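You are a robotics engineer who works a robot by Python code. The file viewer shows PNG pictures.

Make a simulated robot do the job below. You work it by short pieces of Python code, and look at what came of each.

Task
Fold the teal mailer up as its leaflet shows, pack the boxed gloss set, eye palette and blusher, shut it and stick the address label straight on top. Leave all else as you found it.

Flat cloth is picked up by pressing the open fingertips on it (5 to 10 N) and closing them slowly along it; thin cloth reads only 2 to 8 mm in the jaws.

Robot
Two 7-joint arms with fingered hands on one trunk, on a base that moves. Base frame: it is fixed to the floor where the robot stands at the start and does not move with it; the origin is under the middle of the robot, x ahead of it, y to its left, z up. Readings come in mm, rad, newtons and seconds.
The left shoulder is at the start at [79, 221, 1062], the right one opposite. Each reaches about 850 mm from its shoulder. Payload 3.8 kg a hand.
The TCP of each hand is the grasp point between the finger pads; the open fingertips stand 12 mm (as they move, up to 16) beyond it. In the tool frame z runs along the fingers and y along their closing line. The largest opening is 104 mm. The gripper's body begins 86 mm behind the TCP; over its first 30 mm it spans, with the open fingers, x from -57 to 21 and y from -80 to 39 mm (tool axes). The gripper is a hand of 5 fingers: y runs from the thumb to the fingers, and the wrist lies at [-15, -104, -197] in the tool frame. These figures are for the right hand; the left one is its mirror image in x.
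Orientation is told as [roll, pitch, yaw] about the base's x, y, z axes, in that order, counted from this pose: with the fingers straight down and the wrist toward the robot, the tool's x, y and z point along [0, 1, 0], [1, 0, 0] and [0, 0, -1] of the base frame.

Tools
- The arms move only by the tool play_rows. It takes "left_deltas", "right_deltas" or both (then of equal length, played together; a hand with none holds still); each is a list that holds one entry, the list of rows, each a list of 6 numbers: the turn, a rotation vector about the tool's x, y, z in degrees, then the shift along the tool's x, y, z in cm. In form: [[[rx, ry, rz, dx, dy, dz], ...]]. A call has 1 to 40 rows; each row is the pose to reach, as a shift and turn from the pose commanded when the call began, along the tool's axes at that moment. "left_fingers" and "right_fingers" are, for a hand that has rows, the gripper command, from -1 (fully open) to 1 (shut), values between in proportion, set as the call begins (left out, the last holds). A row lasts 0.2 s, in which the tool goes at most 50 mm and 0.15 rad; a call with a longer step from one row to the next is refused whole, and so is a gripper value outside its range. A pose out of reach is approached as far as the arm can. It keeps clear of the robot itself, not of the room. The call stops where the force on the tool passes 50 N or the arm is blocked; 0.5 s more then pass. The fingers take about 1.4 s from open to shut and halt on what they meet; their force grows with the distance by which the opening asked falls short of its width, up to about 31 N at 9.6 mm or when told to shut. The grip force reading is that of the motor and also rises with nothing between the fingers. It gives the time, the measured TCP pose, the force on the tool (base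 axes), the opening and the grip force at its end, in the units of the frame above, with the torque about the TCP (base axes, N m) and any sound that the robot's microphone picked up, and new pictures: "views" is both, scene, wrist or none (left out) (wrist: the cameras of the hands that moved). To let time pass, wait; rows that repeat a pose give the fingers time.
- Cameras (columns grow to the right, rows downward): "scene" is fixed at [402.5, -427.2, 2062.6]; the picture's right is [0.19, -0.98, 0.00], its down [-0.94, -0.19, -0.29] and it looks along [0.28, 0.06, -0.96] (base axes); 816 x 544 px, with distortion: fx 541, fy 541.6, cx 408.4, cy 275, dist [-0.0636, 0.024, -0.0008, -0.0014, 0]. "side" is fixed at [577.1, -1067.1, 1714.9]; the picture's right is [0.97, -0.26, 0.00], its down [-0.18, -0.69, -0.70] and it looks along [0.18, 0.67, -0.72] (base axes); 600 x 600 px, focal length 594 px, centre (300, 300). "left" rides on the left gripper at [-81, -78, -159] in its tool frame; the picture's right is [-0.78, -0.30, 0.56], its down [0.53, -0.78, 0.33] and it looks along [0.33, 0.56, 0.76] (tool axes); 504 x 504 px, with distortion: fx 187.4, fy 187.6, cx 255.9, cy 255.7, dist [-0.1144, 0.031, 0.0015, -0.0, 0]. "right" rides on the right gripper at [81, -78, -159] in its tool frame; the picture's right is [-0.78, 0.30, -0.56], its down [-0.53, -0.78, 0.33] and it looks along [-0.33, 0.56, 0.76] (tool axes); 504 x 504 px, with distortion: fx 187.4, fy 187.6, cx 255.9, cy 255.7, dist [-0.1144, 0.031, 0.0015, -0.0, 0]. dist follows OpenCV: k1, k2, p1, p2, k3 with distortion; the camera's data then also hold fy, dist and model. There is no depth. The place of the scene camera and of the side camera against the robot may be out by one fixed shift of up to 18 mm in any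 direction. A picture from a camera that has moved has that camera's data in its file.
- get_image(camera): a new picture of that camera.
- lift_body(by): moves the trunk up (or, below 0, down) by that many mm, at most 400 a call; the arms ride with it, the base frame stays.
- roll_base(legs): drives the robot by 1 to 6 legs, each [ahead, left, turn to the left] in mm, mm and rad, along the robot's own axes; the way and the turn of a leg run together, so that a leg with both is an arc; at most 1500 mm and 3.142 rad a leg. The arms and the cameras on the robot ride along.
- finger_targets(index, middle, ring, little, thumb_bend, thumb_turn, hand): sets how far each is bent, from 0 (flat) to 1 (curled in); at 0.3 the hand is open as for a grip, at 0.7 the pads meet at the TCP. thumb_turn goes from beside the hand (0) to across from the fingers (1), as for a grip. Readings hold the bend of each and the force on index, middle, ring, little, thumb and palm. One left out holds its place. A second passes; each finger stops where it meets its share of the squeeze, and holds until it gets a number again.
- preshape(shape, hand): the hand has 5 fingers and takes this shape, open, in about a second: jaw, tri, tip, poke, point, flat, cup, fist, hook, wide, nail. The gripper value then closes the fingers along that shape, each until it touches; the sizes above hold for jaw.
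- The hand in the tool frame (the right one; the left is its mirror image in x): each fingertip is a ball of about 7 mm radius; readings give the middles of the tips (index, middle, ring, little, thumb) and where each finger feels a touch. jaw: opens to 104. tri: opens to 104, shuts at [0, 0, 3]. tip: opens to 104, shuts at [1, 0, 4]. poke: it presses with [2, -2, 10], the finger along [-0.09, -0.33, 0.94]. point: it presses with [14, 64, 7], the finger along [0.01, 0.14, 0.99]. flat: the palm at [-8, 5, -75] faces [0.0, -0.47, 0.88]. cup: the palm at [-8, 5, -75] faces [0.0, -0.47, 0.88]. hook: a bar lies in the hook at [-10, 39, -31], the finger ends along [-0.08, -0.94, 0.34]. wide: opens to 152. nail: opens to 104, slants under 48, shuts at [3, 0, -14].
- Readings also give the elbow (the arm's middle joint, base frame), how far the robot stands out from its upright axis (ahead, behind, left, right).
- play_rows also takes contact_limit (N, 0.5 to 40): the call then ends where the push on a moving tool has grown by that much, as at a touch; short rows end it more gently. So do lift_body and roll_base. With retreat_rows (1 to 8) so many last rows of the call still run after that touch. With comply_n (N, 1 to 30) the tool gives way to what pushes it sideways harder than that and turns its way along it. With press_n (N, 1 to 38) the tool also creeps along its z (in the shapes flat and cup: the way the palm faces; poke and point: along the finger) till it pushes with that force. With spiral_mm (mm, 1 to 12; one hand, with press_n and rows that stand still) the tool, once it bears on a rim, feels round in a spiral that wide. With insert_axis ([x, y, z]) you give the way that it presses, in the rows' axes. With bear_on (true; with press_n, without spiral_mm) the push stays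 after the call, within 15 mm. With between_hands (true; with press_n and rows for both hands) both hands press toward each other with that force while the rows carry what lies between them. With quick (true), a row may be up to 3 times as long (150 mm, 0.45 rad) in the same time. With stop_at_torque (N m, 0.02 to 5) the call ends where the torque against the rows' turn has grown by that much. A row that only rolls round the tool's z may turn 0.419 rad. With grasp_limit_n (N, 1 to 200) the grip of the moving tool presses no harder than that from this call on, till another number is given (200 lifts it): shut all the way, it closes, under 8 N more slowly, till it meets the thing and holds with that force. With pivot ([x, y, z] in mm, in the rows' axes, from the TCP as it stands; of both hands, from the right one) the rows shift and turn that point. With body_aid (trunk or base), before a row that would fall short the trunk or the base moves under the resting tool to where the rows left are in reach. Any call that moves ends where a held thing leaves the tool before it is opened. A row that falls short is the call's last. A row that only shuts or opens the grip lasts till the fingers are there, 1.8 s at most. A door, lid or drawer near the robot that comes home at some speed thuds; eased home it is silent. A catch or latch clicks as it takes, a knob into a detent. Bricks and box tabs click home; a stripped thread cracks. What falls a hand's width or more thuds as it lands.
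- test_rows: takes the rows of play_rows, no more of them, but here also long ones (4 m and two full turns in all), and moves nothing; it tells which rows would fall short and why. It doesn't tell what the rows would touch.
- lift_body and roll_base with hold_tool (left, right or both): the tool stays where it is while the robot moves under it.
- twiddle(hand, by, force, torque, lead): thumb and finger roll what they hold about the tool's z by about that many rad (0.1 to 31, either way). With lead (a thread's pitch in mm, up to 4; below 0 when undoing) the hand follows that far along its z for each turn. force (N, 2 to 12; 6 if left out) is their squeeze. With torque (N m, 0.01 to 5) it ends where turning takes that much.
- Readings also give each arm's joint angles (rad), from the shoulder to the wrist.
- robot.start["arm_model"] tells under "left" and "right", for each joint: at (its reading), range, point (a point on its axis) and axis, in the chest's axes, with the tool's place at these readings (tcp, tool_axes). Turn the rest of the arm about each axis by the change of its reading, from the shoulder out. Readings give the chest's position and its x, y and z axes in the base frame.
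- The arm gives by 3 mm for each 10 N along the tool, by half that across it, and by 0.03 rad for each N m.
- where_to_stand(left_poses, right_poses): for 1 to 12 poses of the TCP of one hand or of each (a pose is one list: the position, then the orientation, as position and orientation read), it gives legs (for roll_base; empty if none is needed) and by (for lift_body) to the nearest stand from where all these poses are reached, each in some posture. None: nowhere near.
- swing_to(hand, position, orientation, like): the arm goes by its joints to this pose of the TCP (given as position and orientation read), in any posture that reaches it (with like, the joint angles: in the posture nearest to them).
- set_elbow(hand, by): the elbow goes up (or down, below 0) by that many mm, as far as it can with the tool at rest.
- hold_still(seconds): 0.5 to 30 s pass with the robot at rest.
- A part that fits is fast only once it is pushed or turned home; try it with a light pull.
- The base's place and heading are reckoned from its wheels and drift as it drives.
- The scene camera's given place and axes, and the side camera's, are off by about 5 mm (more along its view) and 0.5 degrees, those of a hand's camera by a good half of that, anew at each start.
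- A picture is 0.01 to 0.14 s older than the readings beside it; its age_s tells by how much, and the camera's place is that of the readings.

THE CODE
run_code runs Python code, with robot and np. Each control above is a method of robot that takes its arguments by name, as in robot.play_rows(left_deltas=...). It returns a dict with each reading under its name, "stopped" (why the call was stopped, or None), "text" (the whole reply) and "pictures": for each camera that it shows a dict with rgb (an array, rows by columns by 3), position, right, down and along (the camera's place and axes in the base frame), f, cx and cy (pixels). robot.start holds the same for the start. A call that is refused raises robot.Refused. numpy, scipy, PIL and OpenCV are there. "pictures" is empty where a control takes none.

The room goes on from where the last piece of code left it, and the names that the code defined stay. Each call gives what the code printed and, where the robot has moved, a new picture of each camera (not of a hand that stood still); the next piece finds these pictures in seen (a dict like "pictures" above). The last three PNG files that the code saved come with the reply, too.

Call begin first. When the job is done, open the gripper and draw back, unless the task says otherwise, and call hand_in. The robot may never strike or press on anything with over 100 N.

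Request:
begin()

```text
The code runs in /workdir/runs/start0.
clock: 0.0
left_position: [481.5, 122.8, 968.1]
left_orientation: [-0.001, -0.001, 0.0]
left_wrist_force: [0.1, 0.7, -0.6]
left_ft_torque: [0.0, -0.01, 0.02]
left_opening: 103.6
left_gripper_force: 0.0
left_shape: jaw
left_bend: [0.3, 0.3, 0.3, 0.3, 0.3, 0.97]
left_finger forces: [0.0, 0.1, 0.0, 0.0, 0.0, 0.1]
left_fingertips: [[-5.9, 58.0, 2.7], [10.8, 59.0, 4.5], [27.8, 61.0, -0.1], [42.7, 57.2, -19.1], [-0.1, -58.7, 1.7]]
left_joint angles: [1.283, 0.642, -0.663, 2.236, 0.836, -2.011, 0.991]
left_elbow: [303.8, 379.7, 959.3]
right_position: [420.1, -283.9, 1018.9]
right_orientation: [0.001, 0.001, -0.001]
right_wrist_force: [-0.7, 0.4, 0.0]
right_ft_torque: [-0.01, 0.03, 0.01]
right_opening: 103.8
right_gripper_force: 0.0
right_shape: jaw
right_bend: [0.3, 0.3, 0.3, 0.3, 0.3, 0.97]
right_finger forces: [0.1, 0.1, 0.0, 0.0, 0.1, 0.1]
right_fingertips: [[5.8, 58.5, 3.5], [-11.0, 58.9, 4.1], [-28.4, 59.0, 0.4], [-43.4, 57.2, -18.8], [-0.2, -59.4, 1.7]]
right_joint angles: [0.75, 1.866, -0.007, 2.36, 1.676, -1.258, 0.792]
right_elbow: [58.0, -499.9, 1152.0]
trunk travel left (down, up): [-150.0, 306.0]
robot x, y, heading: [2.9, 0.2, -0.001]
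stands out: [558.0, 316.0, 453.0, 578.0]
chest position: [39.9, -1.0, 1071.3]
chest axes: [[0.97, 0.0, -0.243], [0.0, 1.0, 0.0], [0.243, 0.0, 0.97]]
at 0 s; pictures: scene, right, left, side
```

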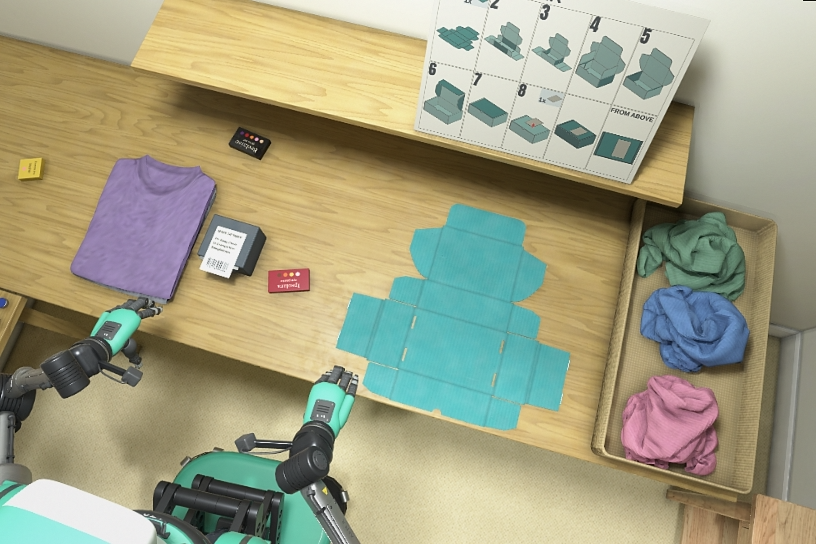

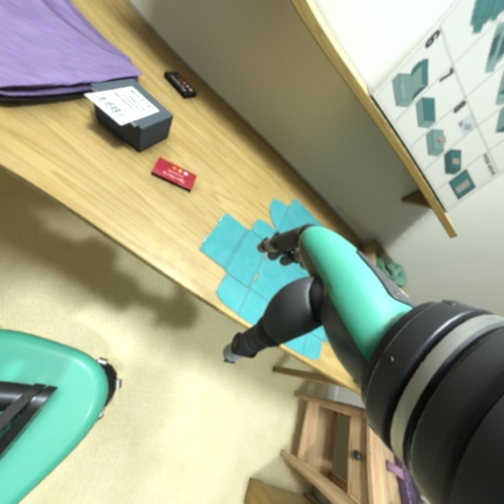

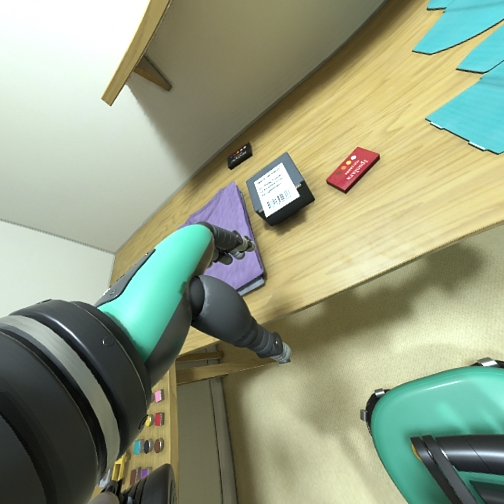

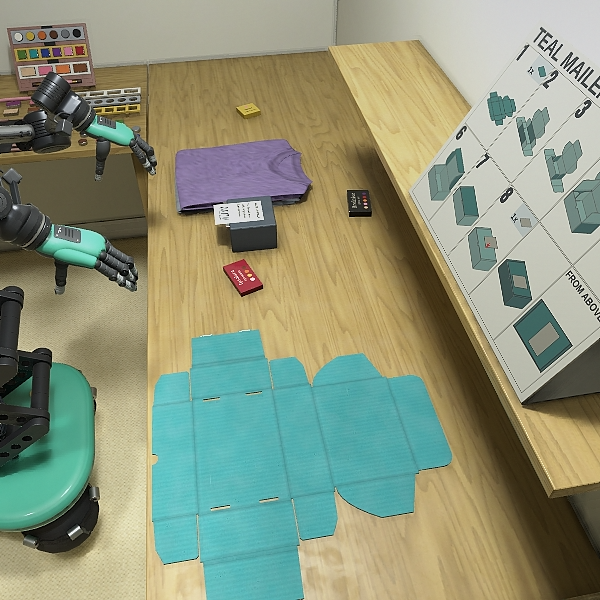

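```python
from PIL import Image
import cv2
print(robot.start.keys())
P=robot.start['pictures']
for k,v in P.items():
    print(k,{a:b for a,b in v.items() if a!='rgb'})
def crop(img,box,s,name):
    im=Image.fromarray(img).crop(box)
    im=im.resize((int(im.width*s),int(im.height*s)),Image.LANCZOS)
    im.save(name)
crop(P['scene']['rgb'],(400,0,720,200),4.5,'leaf.png')
crop(P['side']['rgb'],(400,10,600,420),3.5,'leaf2.png')
crop(P['scene']['rgb'],(0,110,330,320),4.5,'items.png')
print(robot.start['arm_model'])
```

```text
dict_keys(['stopped', 'text', 'clock', 'left_position', 'left_orientation', 'left_wrist_force', 'left_ft_torque', 'left_opening', 'left_gripper_force', 'left_shape', 'left_bend', 'left_finger forces', 'left_fingertips', 'left_joint angles', 'left_elbow', 'right_position', 'right_orientation', 'right_wrist_force', 'right_ft_torque', 'right_opening', 'right_gripper_force', 'right_shape', 'right_bend', 'right_finger forces', 'right_fingertips', 'right_joint angles', 'right_elbow', 'trunk travel left (down, up)', 'robot x, y, heading', 'stands out', 'chest position', 'chest axes', 'pictures', 'arm_model'])
scene {'position': array([ 402.5, -427.2, 2062.6]), 'right': array([ 0.1934, -0.9811,  0.    ]), 'down': array([-0.9396, -0.1853, -0.2878]), 'along': array([ 0.2823,  0.0557, -0.9577]), 'f': 541.0, 'cx': 408.4, 'cy': 275.0, 'fy': 541.6, 'dist': array([-0.0636,  0.024 , -0.0008, -0.0014,  0.    ]), 'model': 'radial', 'age_s': 0.128}
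right {'position': array([ 341.4, -202.5, 1180.6]), 'right': array([ 0.2955, -0.7756,  0.5578]), 'down': array([-0.7768, -0.535 , -0.3323]), 'along': array([ 0.5561, -0.3351, -0.7606]), 'f': 187.4, 'cx': 255.9, 'cy': 255.7, 'fy': 187.6, 'dist': array([-0.1144,  0.031 ,  0.0015, -0.    ,  0.    ]), 'model': 'radial', 'age_s': 0.137}
left {'position': array([ 403.2,   43. , 1129.4]), 'right': array([-0.2973, -0.776 , -0.5564]), 'down': array([-0.7766,  0.5355, -0.3318]), 'along': array([ 0.5554,  0.3334, -0.7618]), 'f': 187.4, 'cx': 255.9, 'cy': 255.7, 'fy': 187.6, 'dist': array([-0.1144,  0.031 ,  0.0015, -0.    ,  0.    ]), 'model': 'radial', 'age_s': 0.132}
side {'position': array([  577.1, -1067.1,  1714.9]), 'right': array([ 0.9662, -0.2578,  0.    ]), 'down': array([-0.1847, -0.692 , -0.6978]), 'along': array([ 0.1799,  0.6742, -0.7163]), 'f': 593.5, 'cx': 300.0, 'cy': 300.0, 'age_s': 0.13}
{'left': {'at': [1.28264, 0.64246, -0.66357, 2.23542, 0.83566, -2.00975, 0.99187], 'range': [[-1.15192, 2.96706], [-0.40143, 2.56563], [-2.56563, 2.56563], [0.03491, 2.51327], [-2.86234, 2.86234], [-2.00713, 2.00713], [-3.00197, 3.00197]], 'point': [[39.7, 152.1, 0.2], [39.7, 221.1, 0.2], [106.9, 273.6, -19.7], [280.9, 381.5, -47.0], [307.4, 307.0, 28.1], [303.2, 138.0, 173.6], [346.0, 138.0, 139.0]], 'axis': [[0.0, -1.0, 0.0], [0.284, 0.0, 0.9588], [-0.7676, -0.5992, 0.2274], [0.2777, -0.6308, -0.7246], [0.0187, 0.7577, -0.6524], [-0.5262, -0.5473, -0.6508], [-0.7775, -0.0003, 0.6289]], 'slides': [False, False, False, False, False, False, False], 'tcp': [452.4, 123.0, 7.5], 'tool_axes': [[-0.0004, 1.0, -0.0001], [0.9702, 0.0004, 0.2424], [0.2424, 0.0, -0.9702]]}, 'right': {'at': [0.75032, 1.86628, -0.00681, 2.35969, 1.67517, -1.25768, 0.79255], 'range': [[-1.15192, 2.96706], [-0.40143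, 2.56563], [-2.56563, 2.56563], [0.03491, 2.51327], [-2.86234, 2.86234], [-2.00713, 2.00713], [-3.00197, 3.00197]], 'point': [[39.7, -152.0, 0.2], [39.7, -221.1, 0.2], [22.3, -304.9, 18.9], [3.4, -500.5, 82.5], [83.9, -449.4, 135.3], [231.0, -298.3, 208.0], [273.8, -298.3, 173.5]], 'axis': [[0.0, -1.0, 0.0], [-0.7313, 0.0, -0.6821], [-0.1987, -0.9566, 0.213], [-0.6474, 0.2913, 0.7043], [0.6594, 0.6774, 0.326], [0.4475, -0.7021, 0.5539], [0.7779, 0.0, -0.6284]], 'slides': [False, False, False, False, False, False, False], 'tcp': [380.2, -283.3, 42.1], 'tool_axes': [[0.0001, 1.0, 0.0001], [0.97, -0.0001, 0.243], [0.243, 0.0001, -0.97]]}}
at 0 s; pictures: leaf.png, leaf2.png, items.png
```

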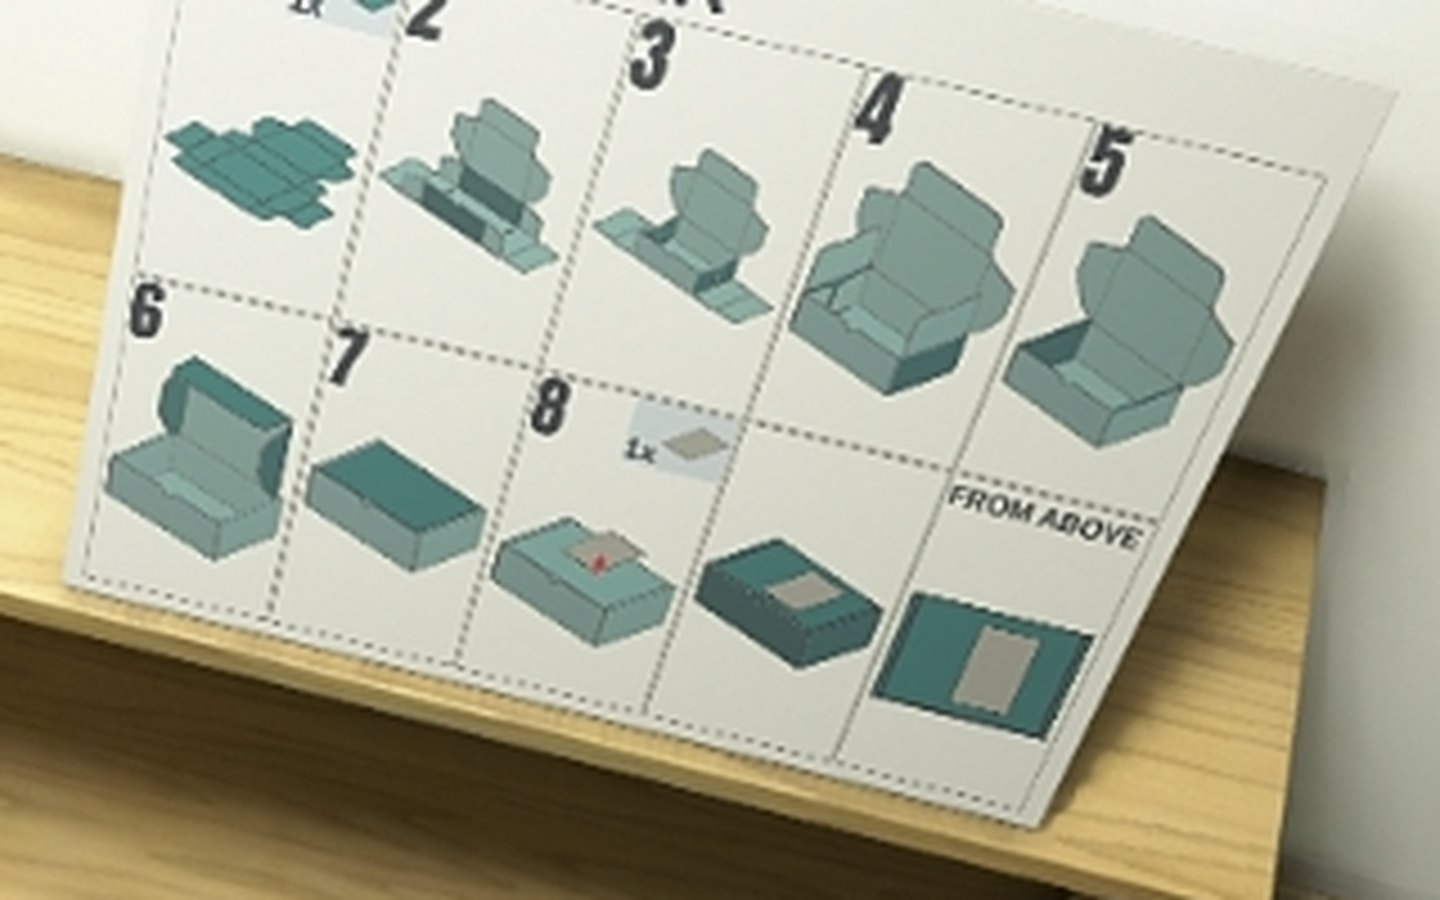

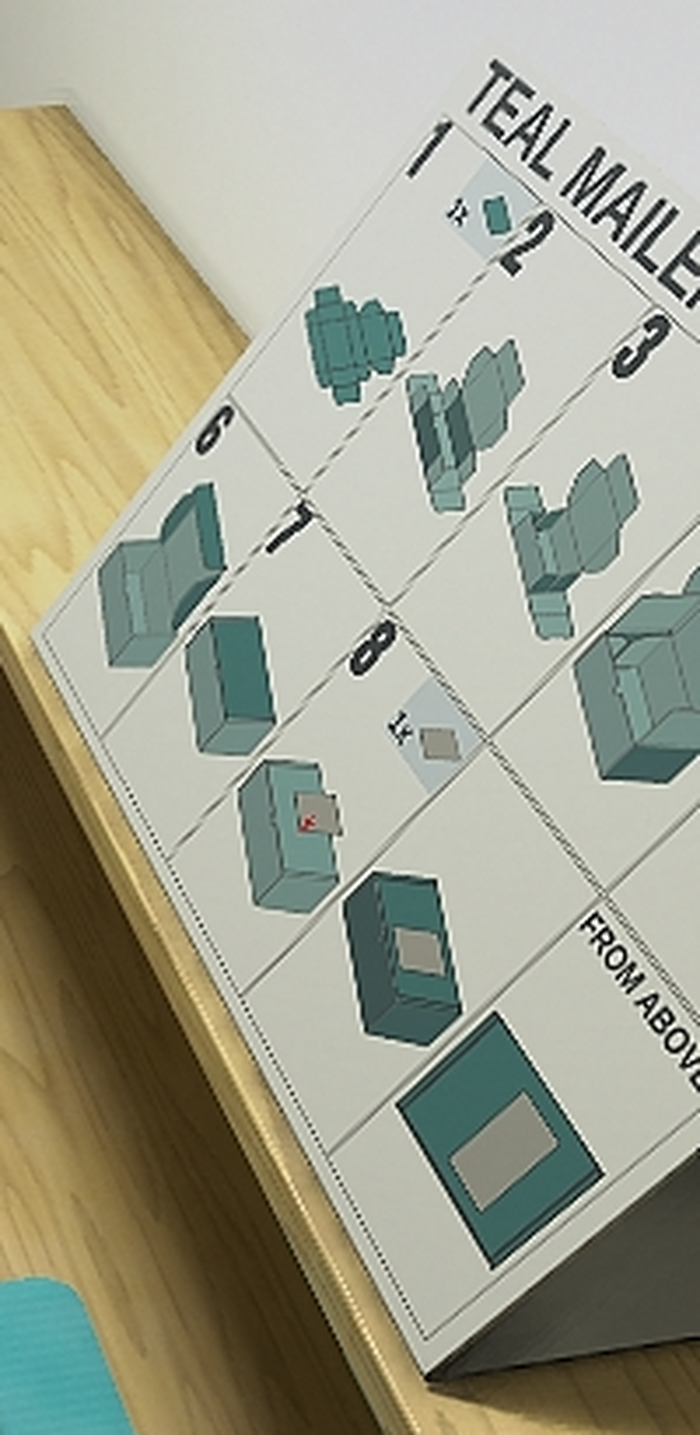

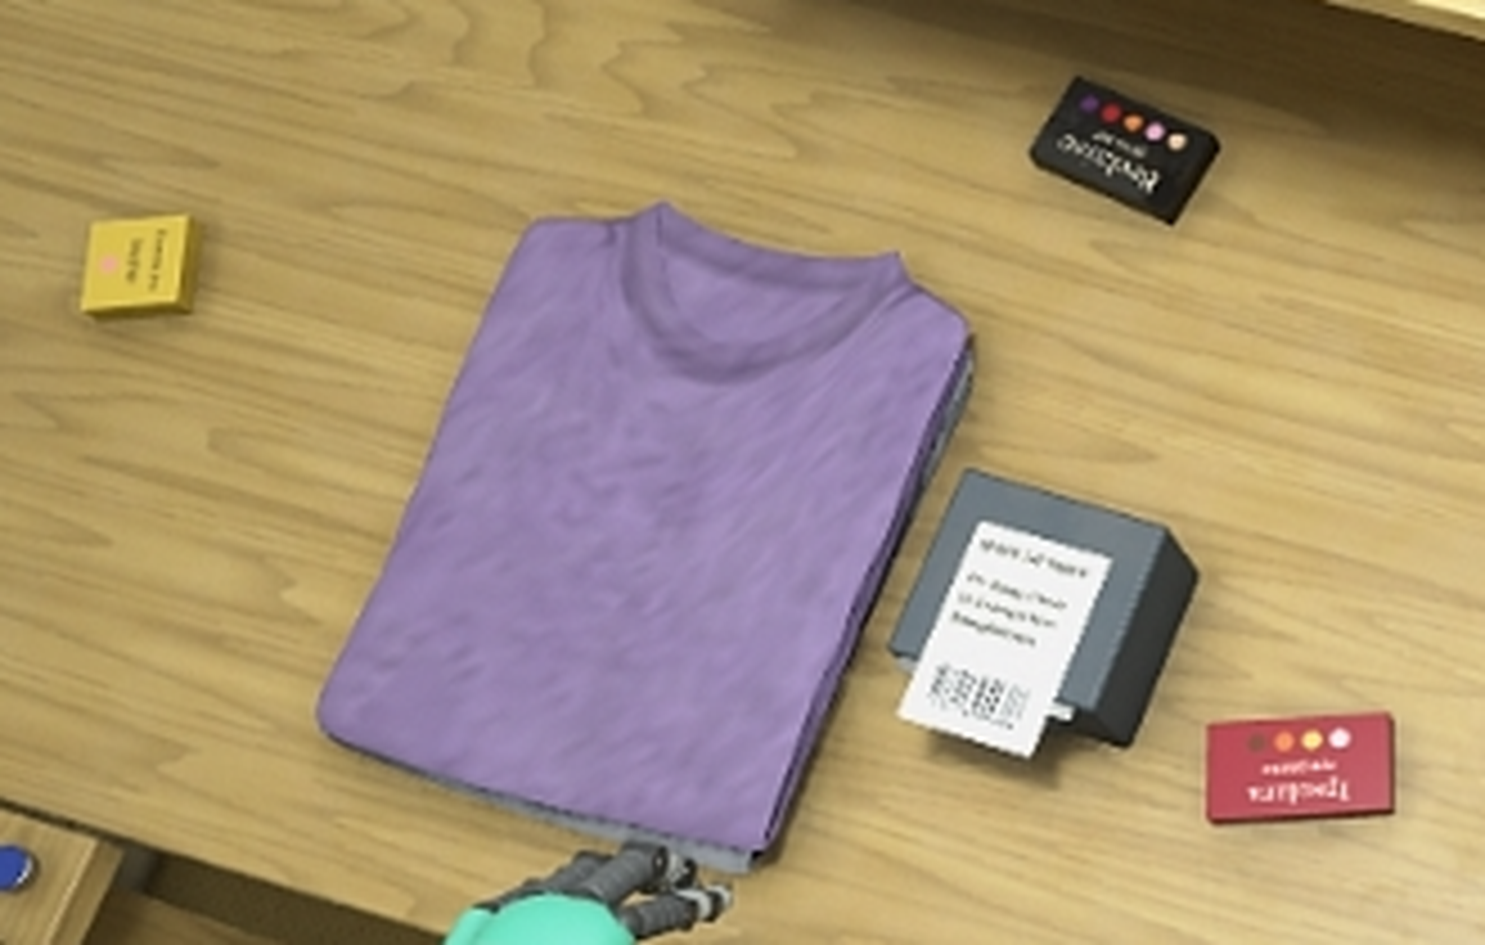

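```python
crop(P['scene']['rgb'],(320,190,590,440),5,'b1.png')
crop(P['side']['rgb'],(135,315,470,600),4,'b2.png')
crop(P['scene']['rgb'],(415,10,700,190),6,'leaf.png')
```

```text
at 0 s; pictures: b1.png, b2.png, leaf.png
```

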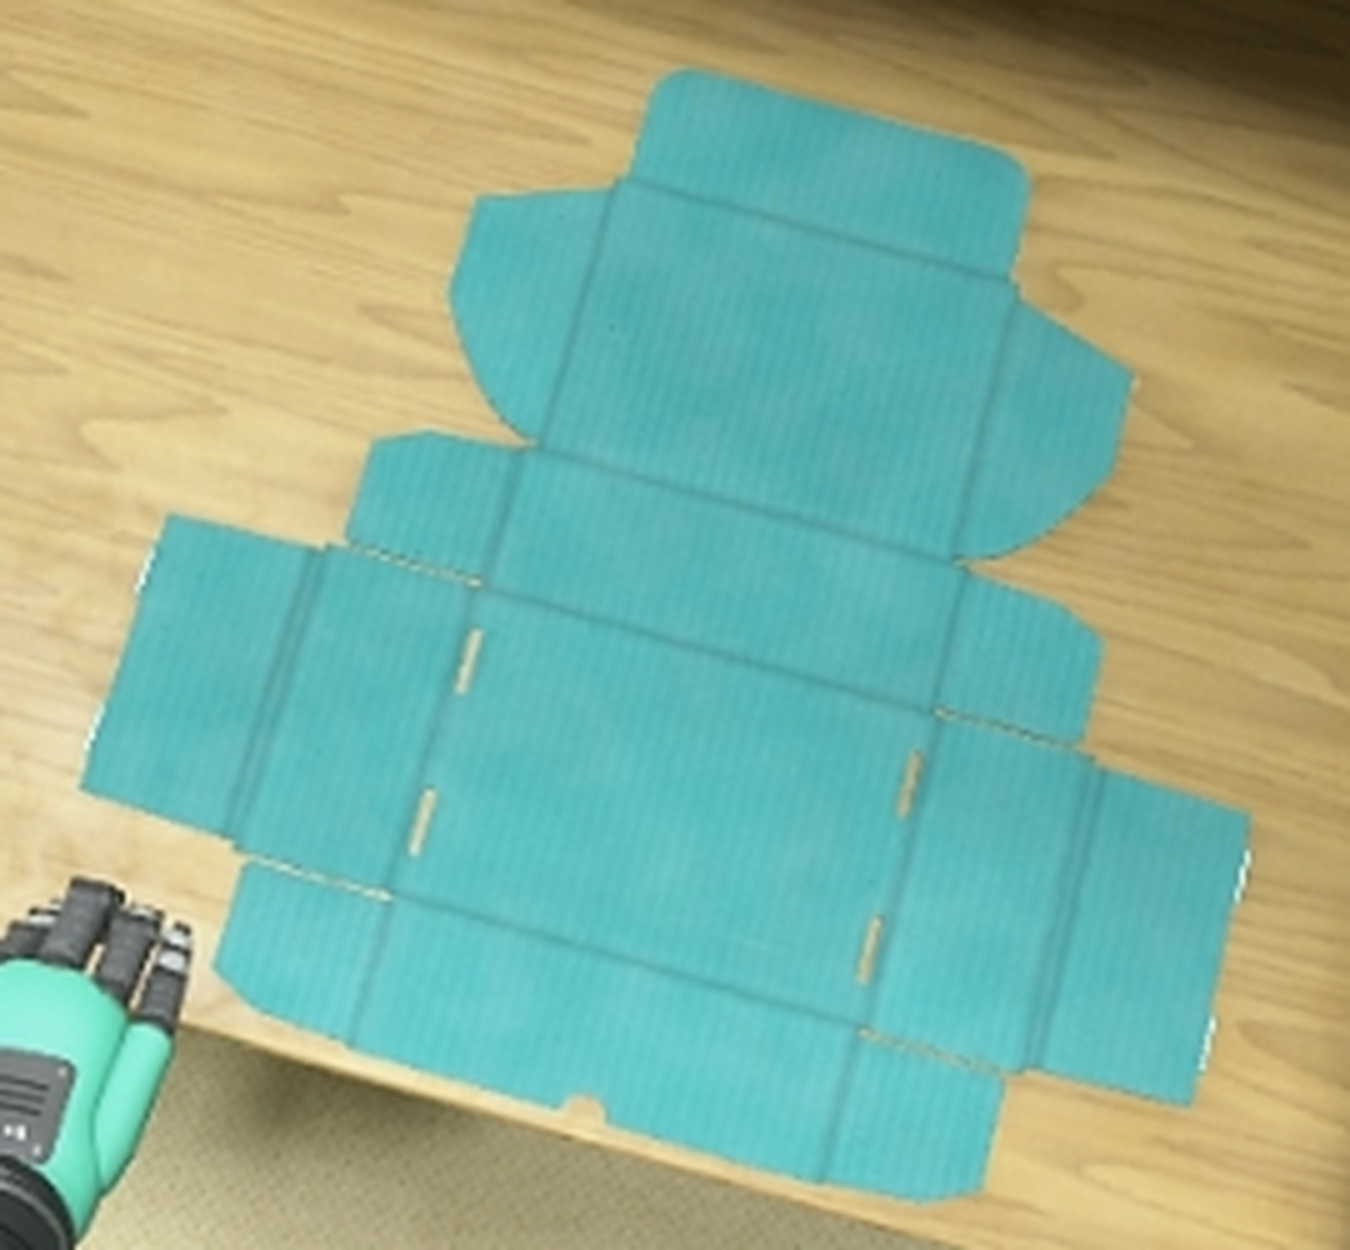

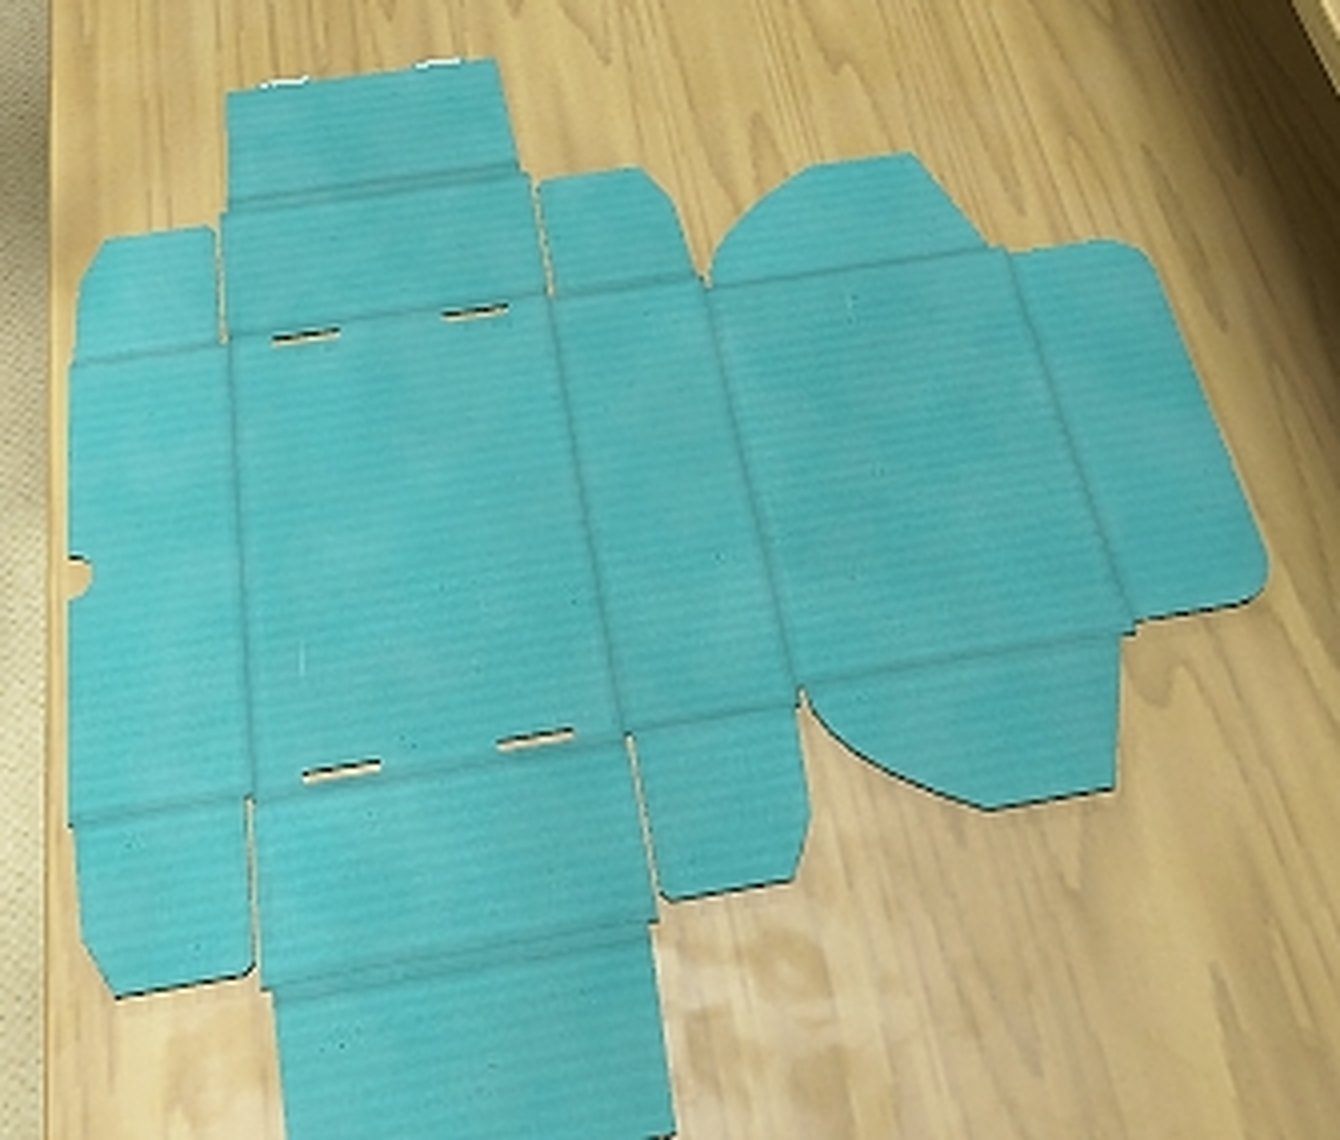

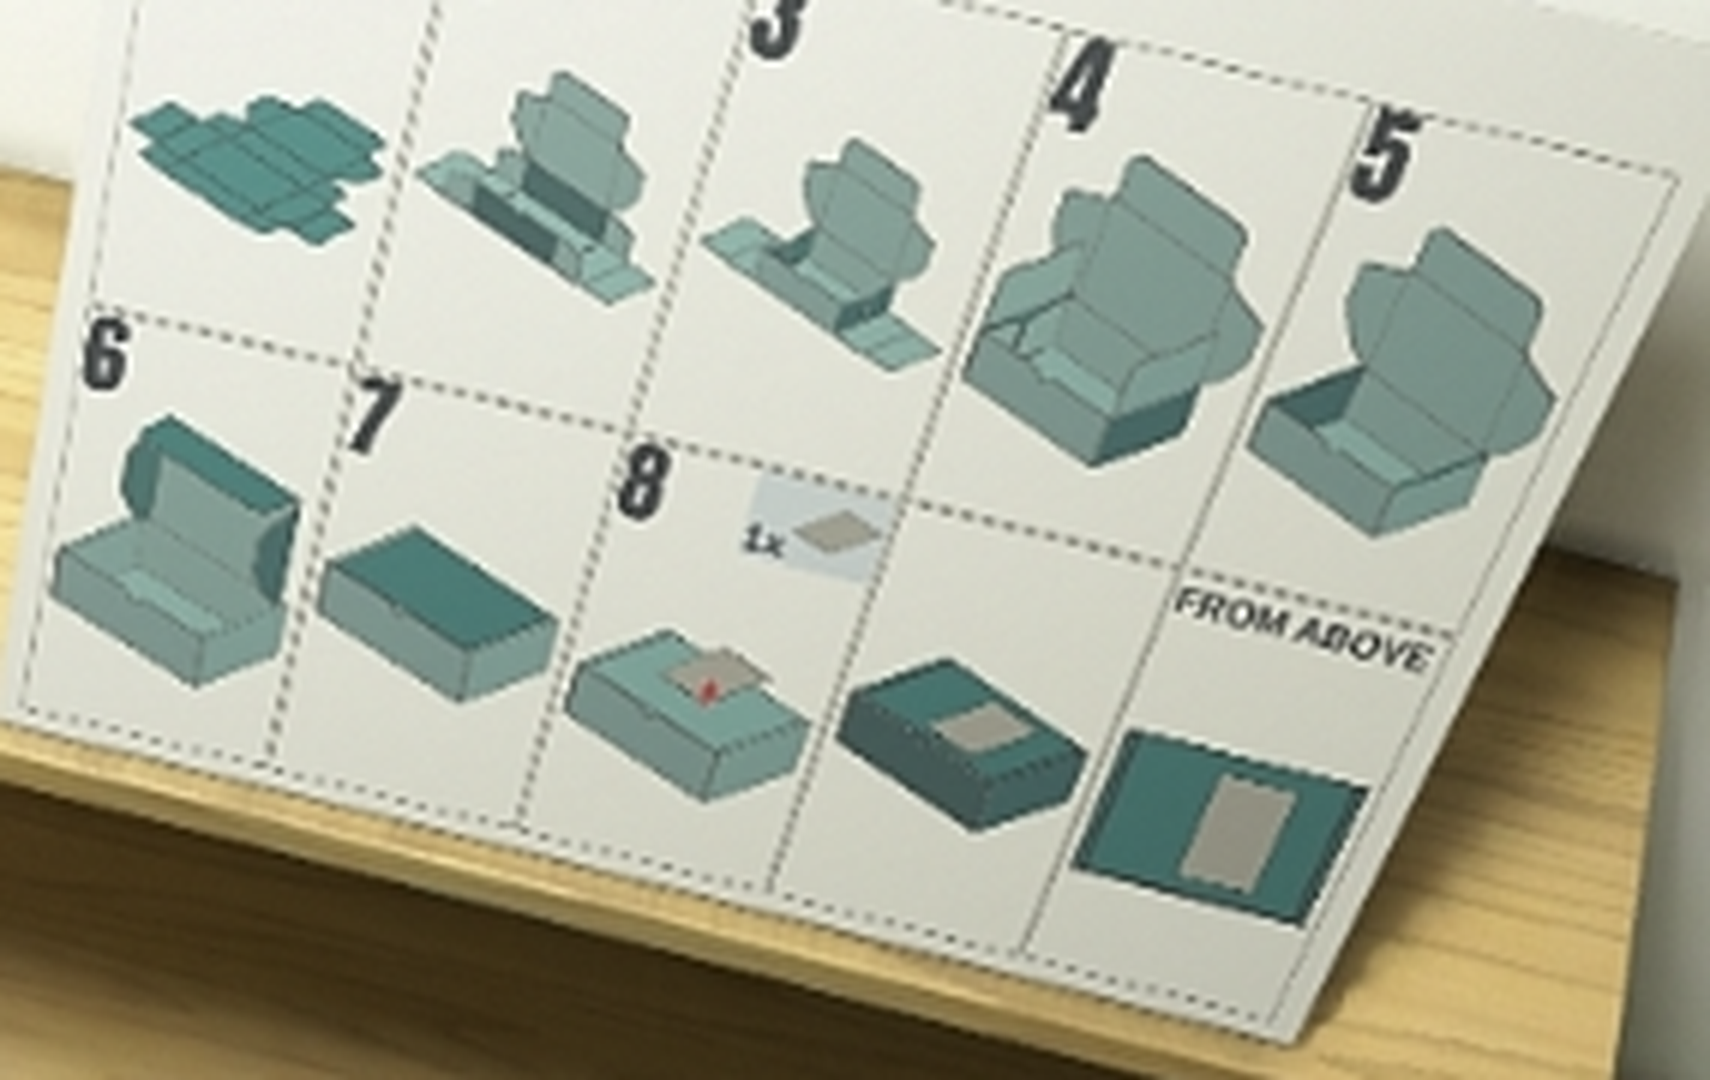

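```python
src = r'''
import numpy as np, cv2
from PIL import Image, ImageDraw
from scipy.spatial.transform import Rotation as Rot
def Kof(c):
    return np.array([[c['f'],0,c['cx']],[0,c.get('fy',c['f']),c['cy']],[0,0,1.]]), np.array(c.get('dist',np.zeros(5)),float)
def Rof(c): return np.array([c['right'],c['down'],c['along']],float)
def ray(c,uv):
    K,d=Kof(c)
    p=cv2.undistortPointsIter(np.array([[uv]],float),K,d,None,None,(cv2.TERM_CRITERIA_COUNT|cv2.TERM_CRITERIA_EPS,100,1e-9))[0,0]
    v=Rof(c).T@np.array([p[0],p[1],1.]); return np.array(c['position'],float), v/np.linalg.norm(v)
def onz(c,uv,z):
    o,v=ray(c,uv); return o+v*(z-o[2])/v[2]
def proj(c,X):
    X=np.atleast_2d(np.array(X,float)); K,d=Kof(c)
    Xc=(X-np.array(c['position']))@Rof(c).T
    uv=cv2.projectPoints(Xc,np.zeros(3),np.zeros(3),K,d)[0][:,0]
    return uv
def tri(*obs):
    A=np.zeros((3,3));b=np.zeros(3);rs=[]
    for c,uv in obs:
        o,v=ray(c,uv);M=np.eye(3)-np.outer(v,v);A+=M;b+=M@o;rs.append((o,M))
    X=np.linalg.solve(A,b)
    return X,max(np.linalg.norm(M@(X-o)) for o,M in rs)
def crop(img,box,s,name):
    im=Image.fromarray(img).crop(box)
    im=im.resize((int(im.width*s),int(im.height*s)),Image.LANCZOS)
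    im.save(name)
def unc(uv,box,s): return ((uv[0]+.5)/s-.5+box[0],(uv[1]+.5)/s-.5+box[1])
def ortho(c,x0,x1,y0,y1,z,s=2.0):
    # top view: up=+x, left=+y
    xs=np.arange(x1,x0,-1/s); ys=np.arange(y1,y0,-1/s)
    X,Y=np.meshgrid(xs,ys,indexing='ij')
    Pw=np.stack([X.ravel(),Y.ravel(),np.full(X.size,z)],1)
    uv=projf(c,Pw).reshape(len(xs),len(ys),2).astype(np.float32)
    return cv2.remap(c['rgb'],uv[...,0],uv[...,1],cv2.INTER_CUBIC)
def projf(c,X):
    K,d=Kof(c); Xc=(np.atleast_2d(X)-np.array(c['position']))@Rof(c).T
    z=np.where(Xc[:,2]>1e-3,Xc[:,2],np.nan)
    x=Xc[:,0]/z;y=Xc[:,1]/z;r2=x*x+y*y
    k=1+d[0]*r2+d[1]*r2*r2+d[4]*r2**3
    xd=x*k+2*d[2]*x*y+d[3]*(r2+2*x*x); yd=y*k+d[2]*(r2+2*y*y)+2*d[3]*x*y
    return np.nan_to_num(np.stack([K[0,0]*xd+K[0,2],K[1,1]*yd+K[1,2]],1),nan=-1e4)
'''
open('lib1.py','w').write(src); exec(src)
np.set_printoptions(precision=1,suppress=True,linewidth=160)
pts={'FL':((392,895),(228,338)),'BL':((482,585),(551,293)),'BR':((937,712),(625,735)),'FR':((863,1028),(252,797)),
'lidL':((538,445),(707,287)),'lidR':((955,562),(802,690)),'tuckL':((617,180),(1005,250)),'tuckR':((1015,283),(1133,625)),
'sideLF':((80,788),(227,92)),'sideLB':((168,514),(496,58)),'wingL':((476,199),(910,153)),'wingR':((1134,376),(1114,788))}
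for k,(a,b) in pts.items():
    print(k,*tri((P['scene'],unc(a,(320,190),5)),(P['side'],unc(b,(135,315),4))))
```

```text
FL [ 548.9 -373.1  761.9] 3.2082344146793873
BL [ 706.1 -386.3  760.6] 3.8196382093793795
BR [ 685.5 -616.8  760.7] 4.694854900367117
FR [ 528.9 -604.4  763.2] 4.3614509626825
lidL [ 782.5 -400.1  757.4] 4.487794794903874
lidR [ 764.  -615.   756.6] 3.7855223745767668
tuckL [ 933.6 -413.6  752.5] 3.6722972740306585
tuckR [ 914.2 -624.2  758.7] 4.639390321584467
sideLF [ 569.8 -214.5  759.2] 3.7101617134068183
sideLB [ 712.7 -225.4  756.5] 3.5312775759591357
wingL [ 907.5 -344.   755.4] 4.067776883709156
wingR [ 877.2 -690.9  757.6] 4.154147402551872
at 0 s; pictures: none, as the robot has not moved
```

```python
def grid(im,x0,x1,y0,y1,s,step=50):
    im=Image.fromarray(im); d=ImageDraw.Draw(im)
    for x in range(int(np.ceil(x0/step))*step,int(x1),step):
        r=(x1-x)*s; d.line([(0,r),(12,r)],fill=(255,0,0)); d.text((14,r-5),str(x),fill=(255,0,0))
        for y in range(int(np.ceil(y0/step))*step,int(y1),step):
            c=(y1-y)*s; d.line([(c-3,r),(c+3,r)],fill=(255,0,0)); d.line([(c,r-3),(c,r+3)],fill=(255,0,0))
    for y in range(int(np.ceil(y0/step))*step,int(y1),step):
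        c=(y1-y)*s; d.text((c-10,2),str(y),fill=(255,0,0))
    return im
grid(ortho(P['scene'],400,1100,-900,-150,759,2),400,1100,-900,-150,2).save('o1.png')
grid(ortho(P['scene'],300,1250,-1250,750,759,0.8),300,1250,-1250,750,0.8,100).save('o2.png')
```

```text
at 0 s; pictures: o1.png, o2.png
```

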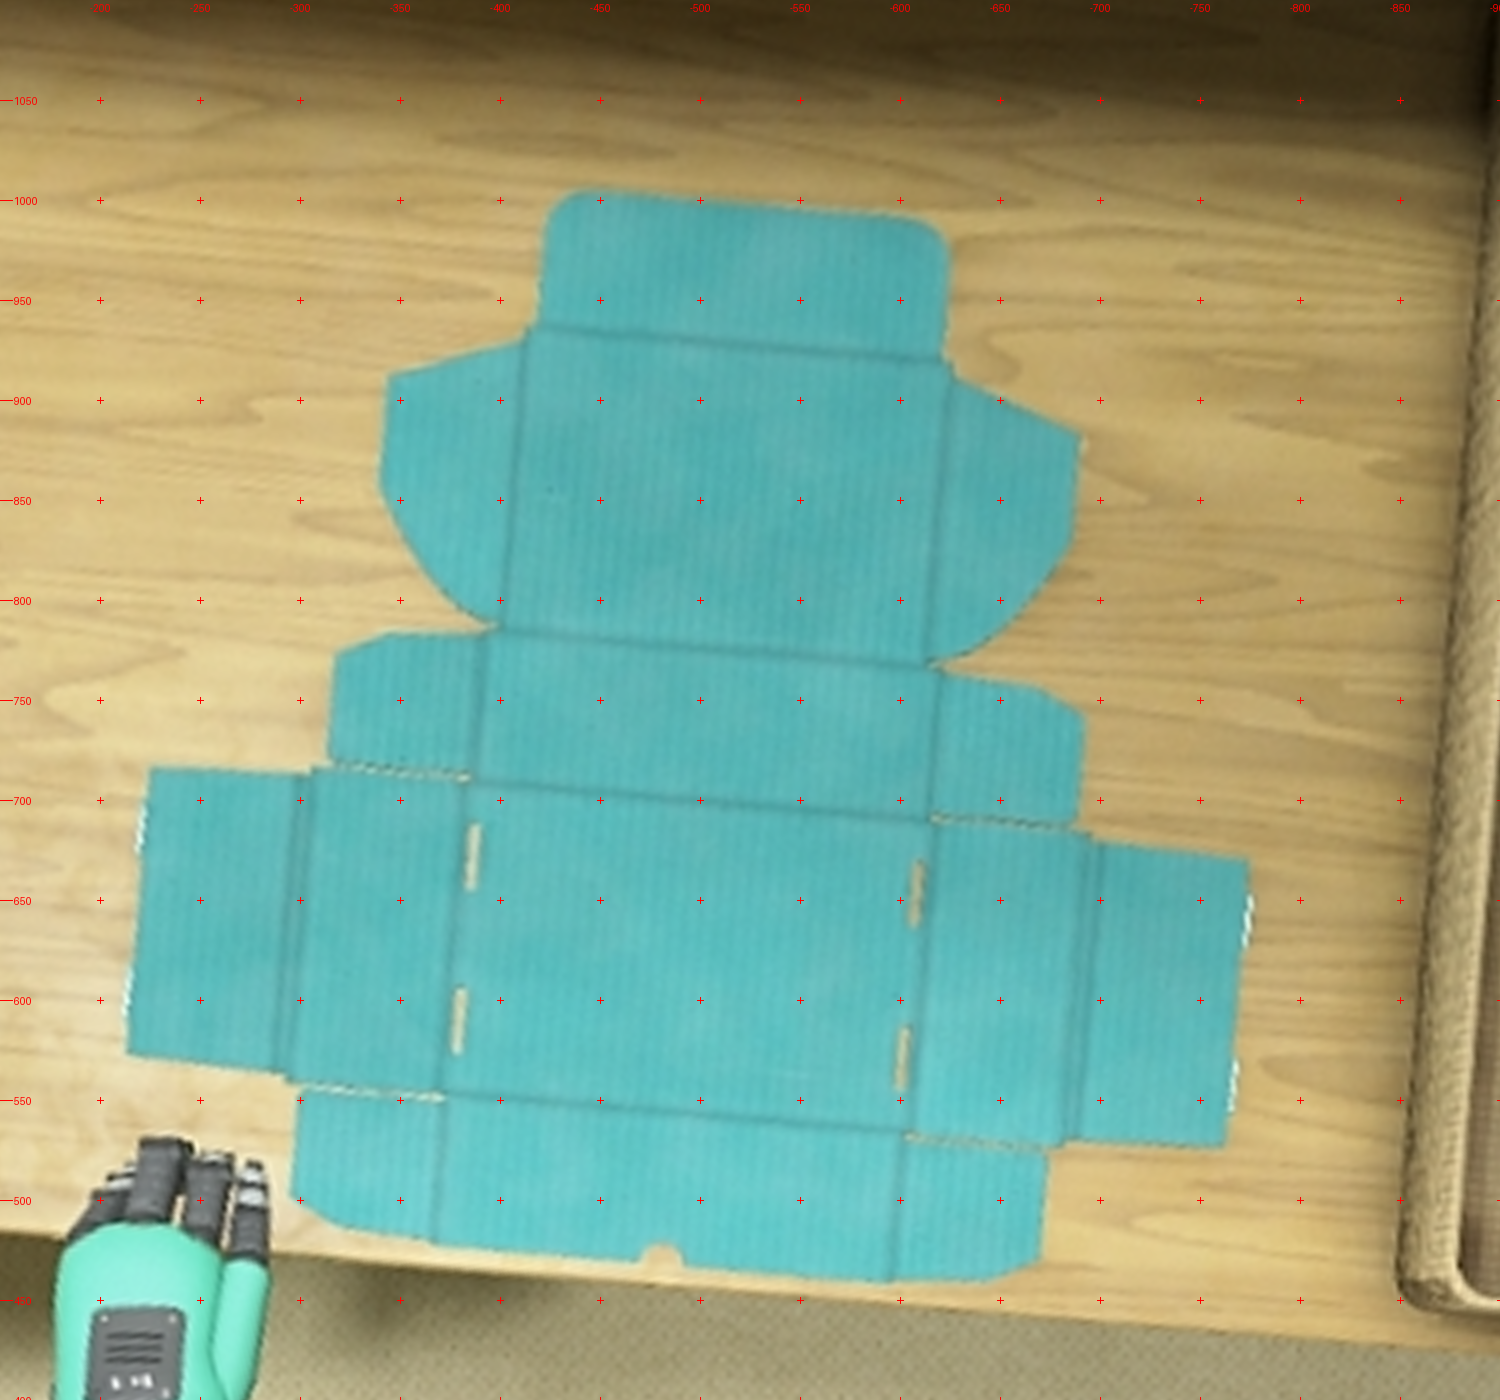

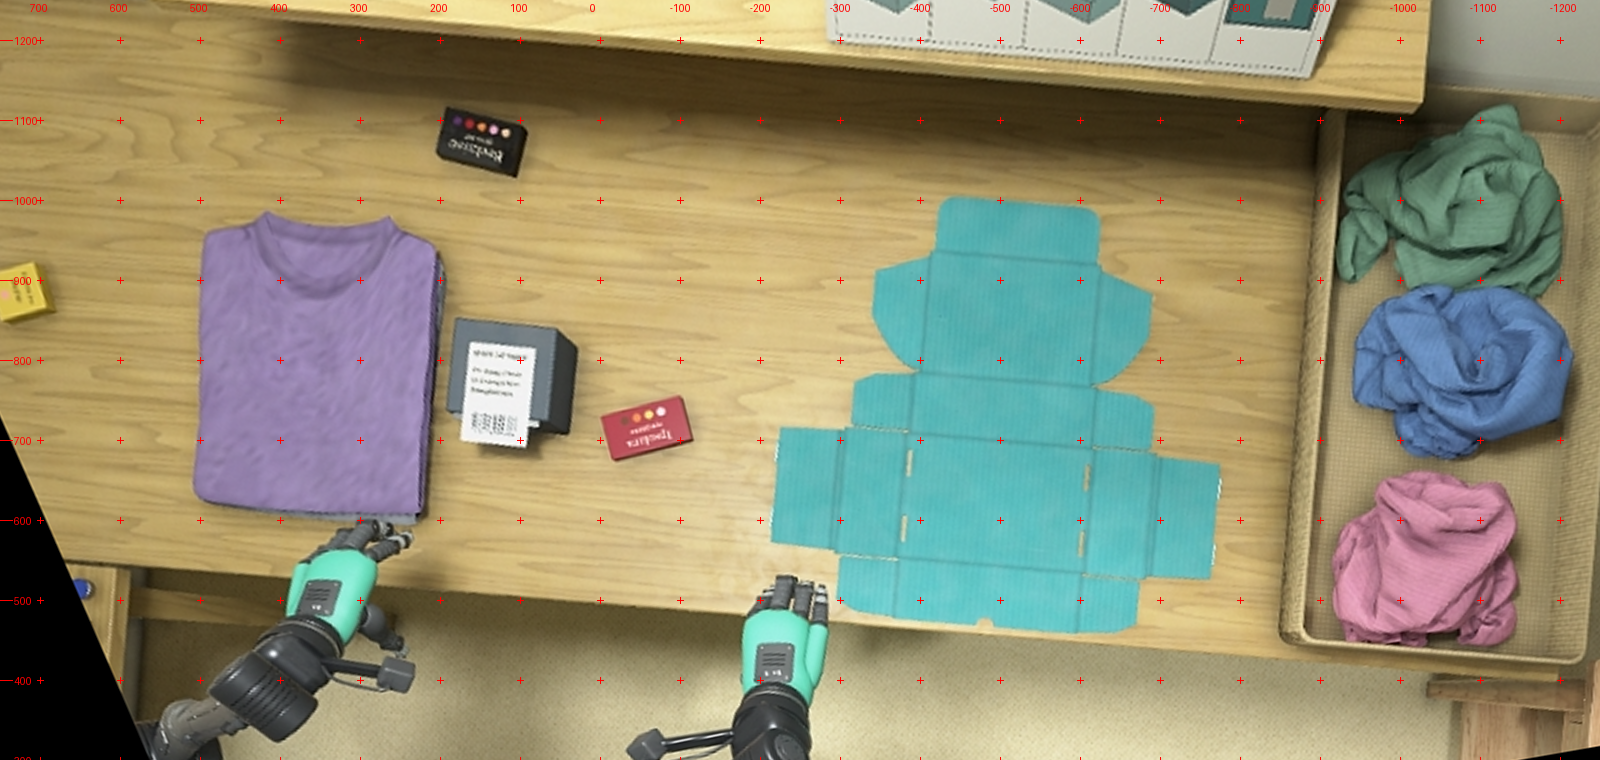

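```python
crop(P['right']['rgb'],(230,200,504,504),4,'r1.png')
print('shelf corner R',tri((P['scene'],(682,203)),(P['side'],(553,490))))
print('shelf corner L',tri((P['scene'],(131,64)),(P['side'],(329,47))))
print('leaflet BR',tri((P['scene'],(631,183)),(P['side'],(522,404))))
print('leaflet BL',tri((P['scene'],(415,129)),(P['side'],(410,191))))
print('red',tri((P['scene'],(289,280)),(P['side'],(243,276))))
print('black',tri((P['scene'],(250,142)),(P['side'],(359,201))))
print('yellow',tri((P['scene'],(30,168)),(P['side'],(248,109))))
print('label',tri((P['scene'],(223,252)),(P['side'],(239,212))))
import inspect
print([m for m in dir(robot) if not m.startswith('_')])
```

```text
shelf corner R (array([ 911. , -854.8, 1134.9]), np.float64(4.517132261206442))
shelf corner L (array([1013.6,  285.5, 1125.1]), np.float64(4.670987805895074))
leaflet BR (array([ 930.7, -753.1, 1140. ]), np.float64(3.995302768215885))
leaflet BL (array([ 964.4, -329. , 1140.1]), np.float64(2.758521716100982))
red (array([711.1, -61.6, 764.4]), np.float64(3.3452100692995934))
black (array([1066.9,  143.3,  766.5]), np.float64(4.261003934094135))
yellow (array([882.7, 727.8, 756.7]), np.float64(4.019240457929455))
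label (array([735.1,  97.6, 827. ]), np.float64(1.5435173159592999))
['Refused', 'start']
at 0 s; pictures: r1.png
```

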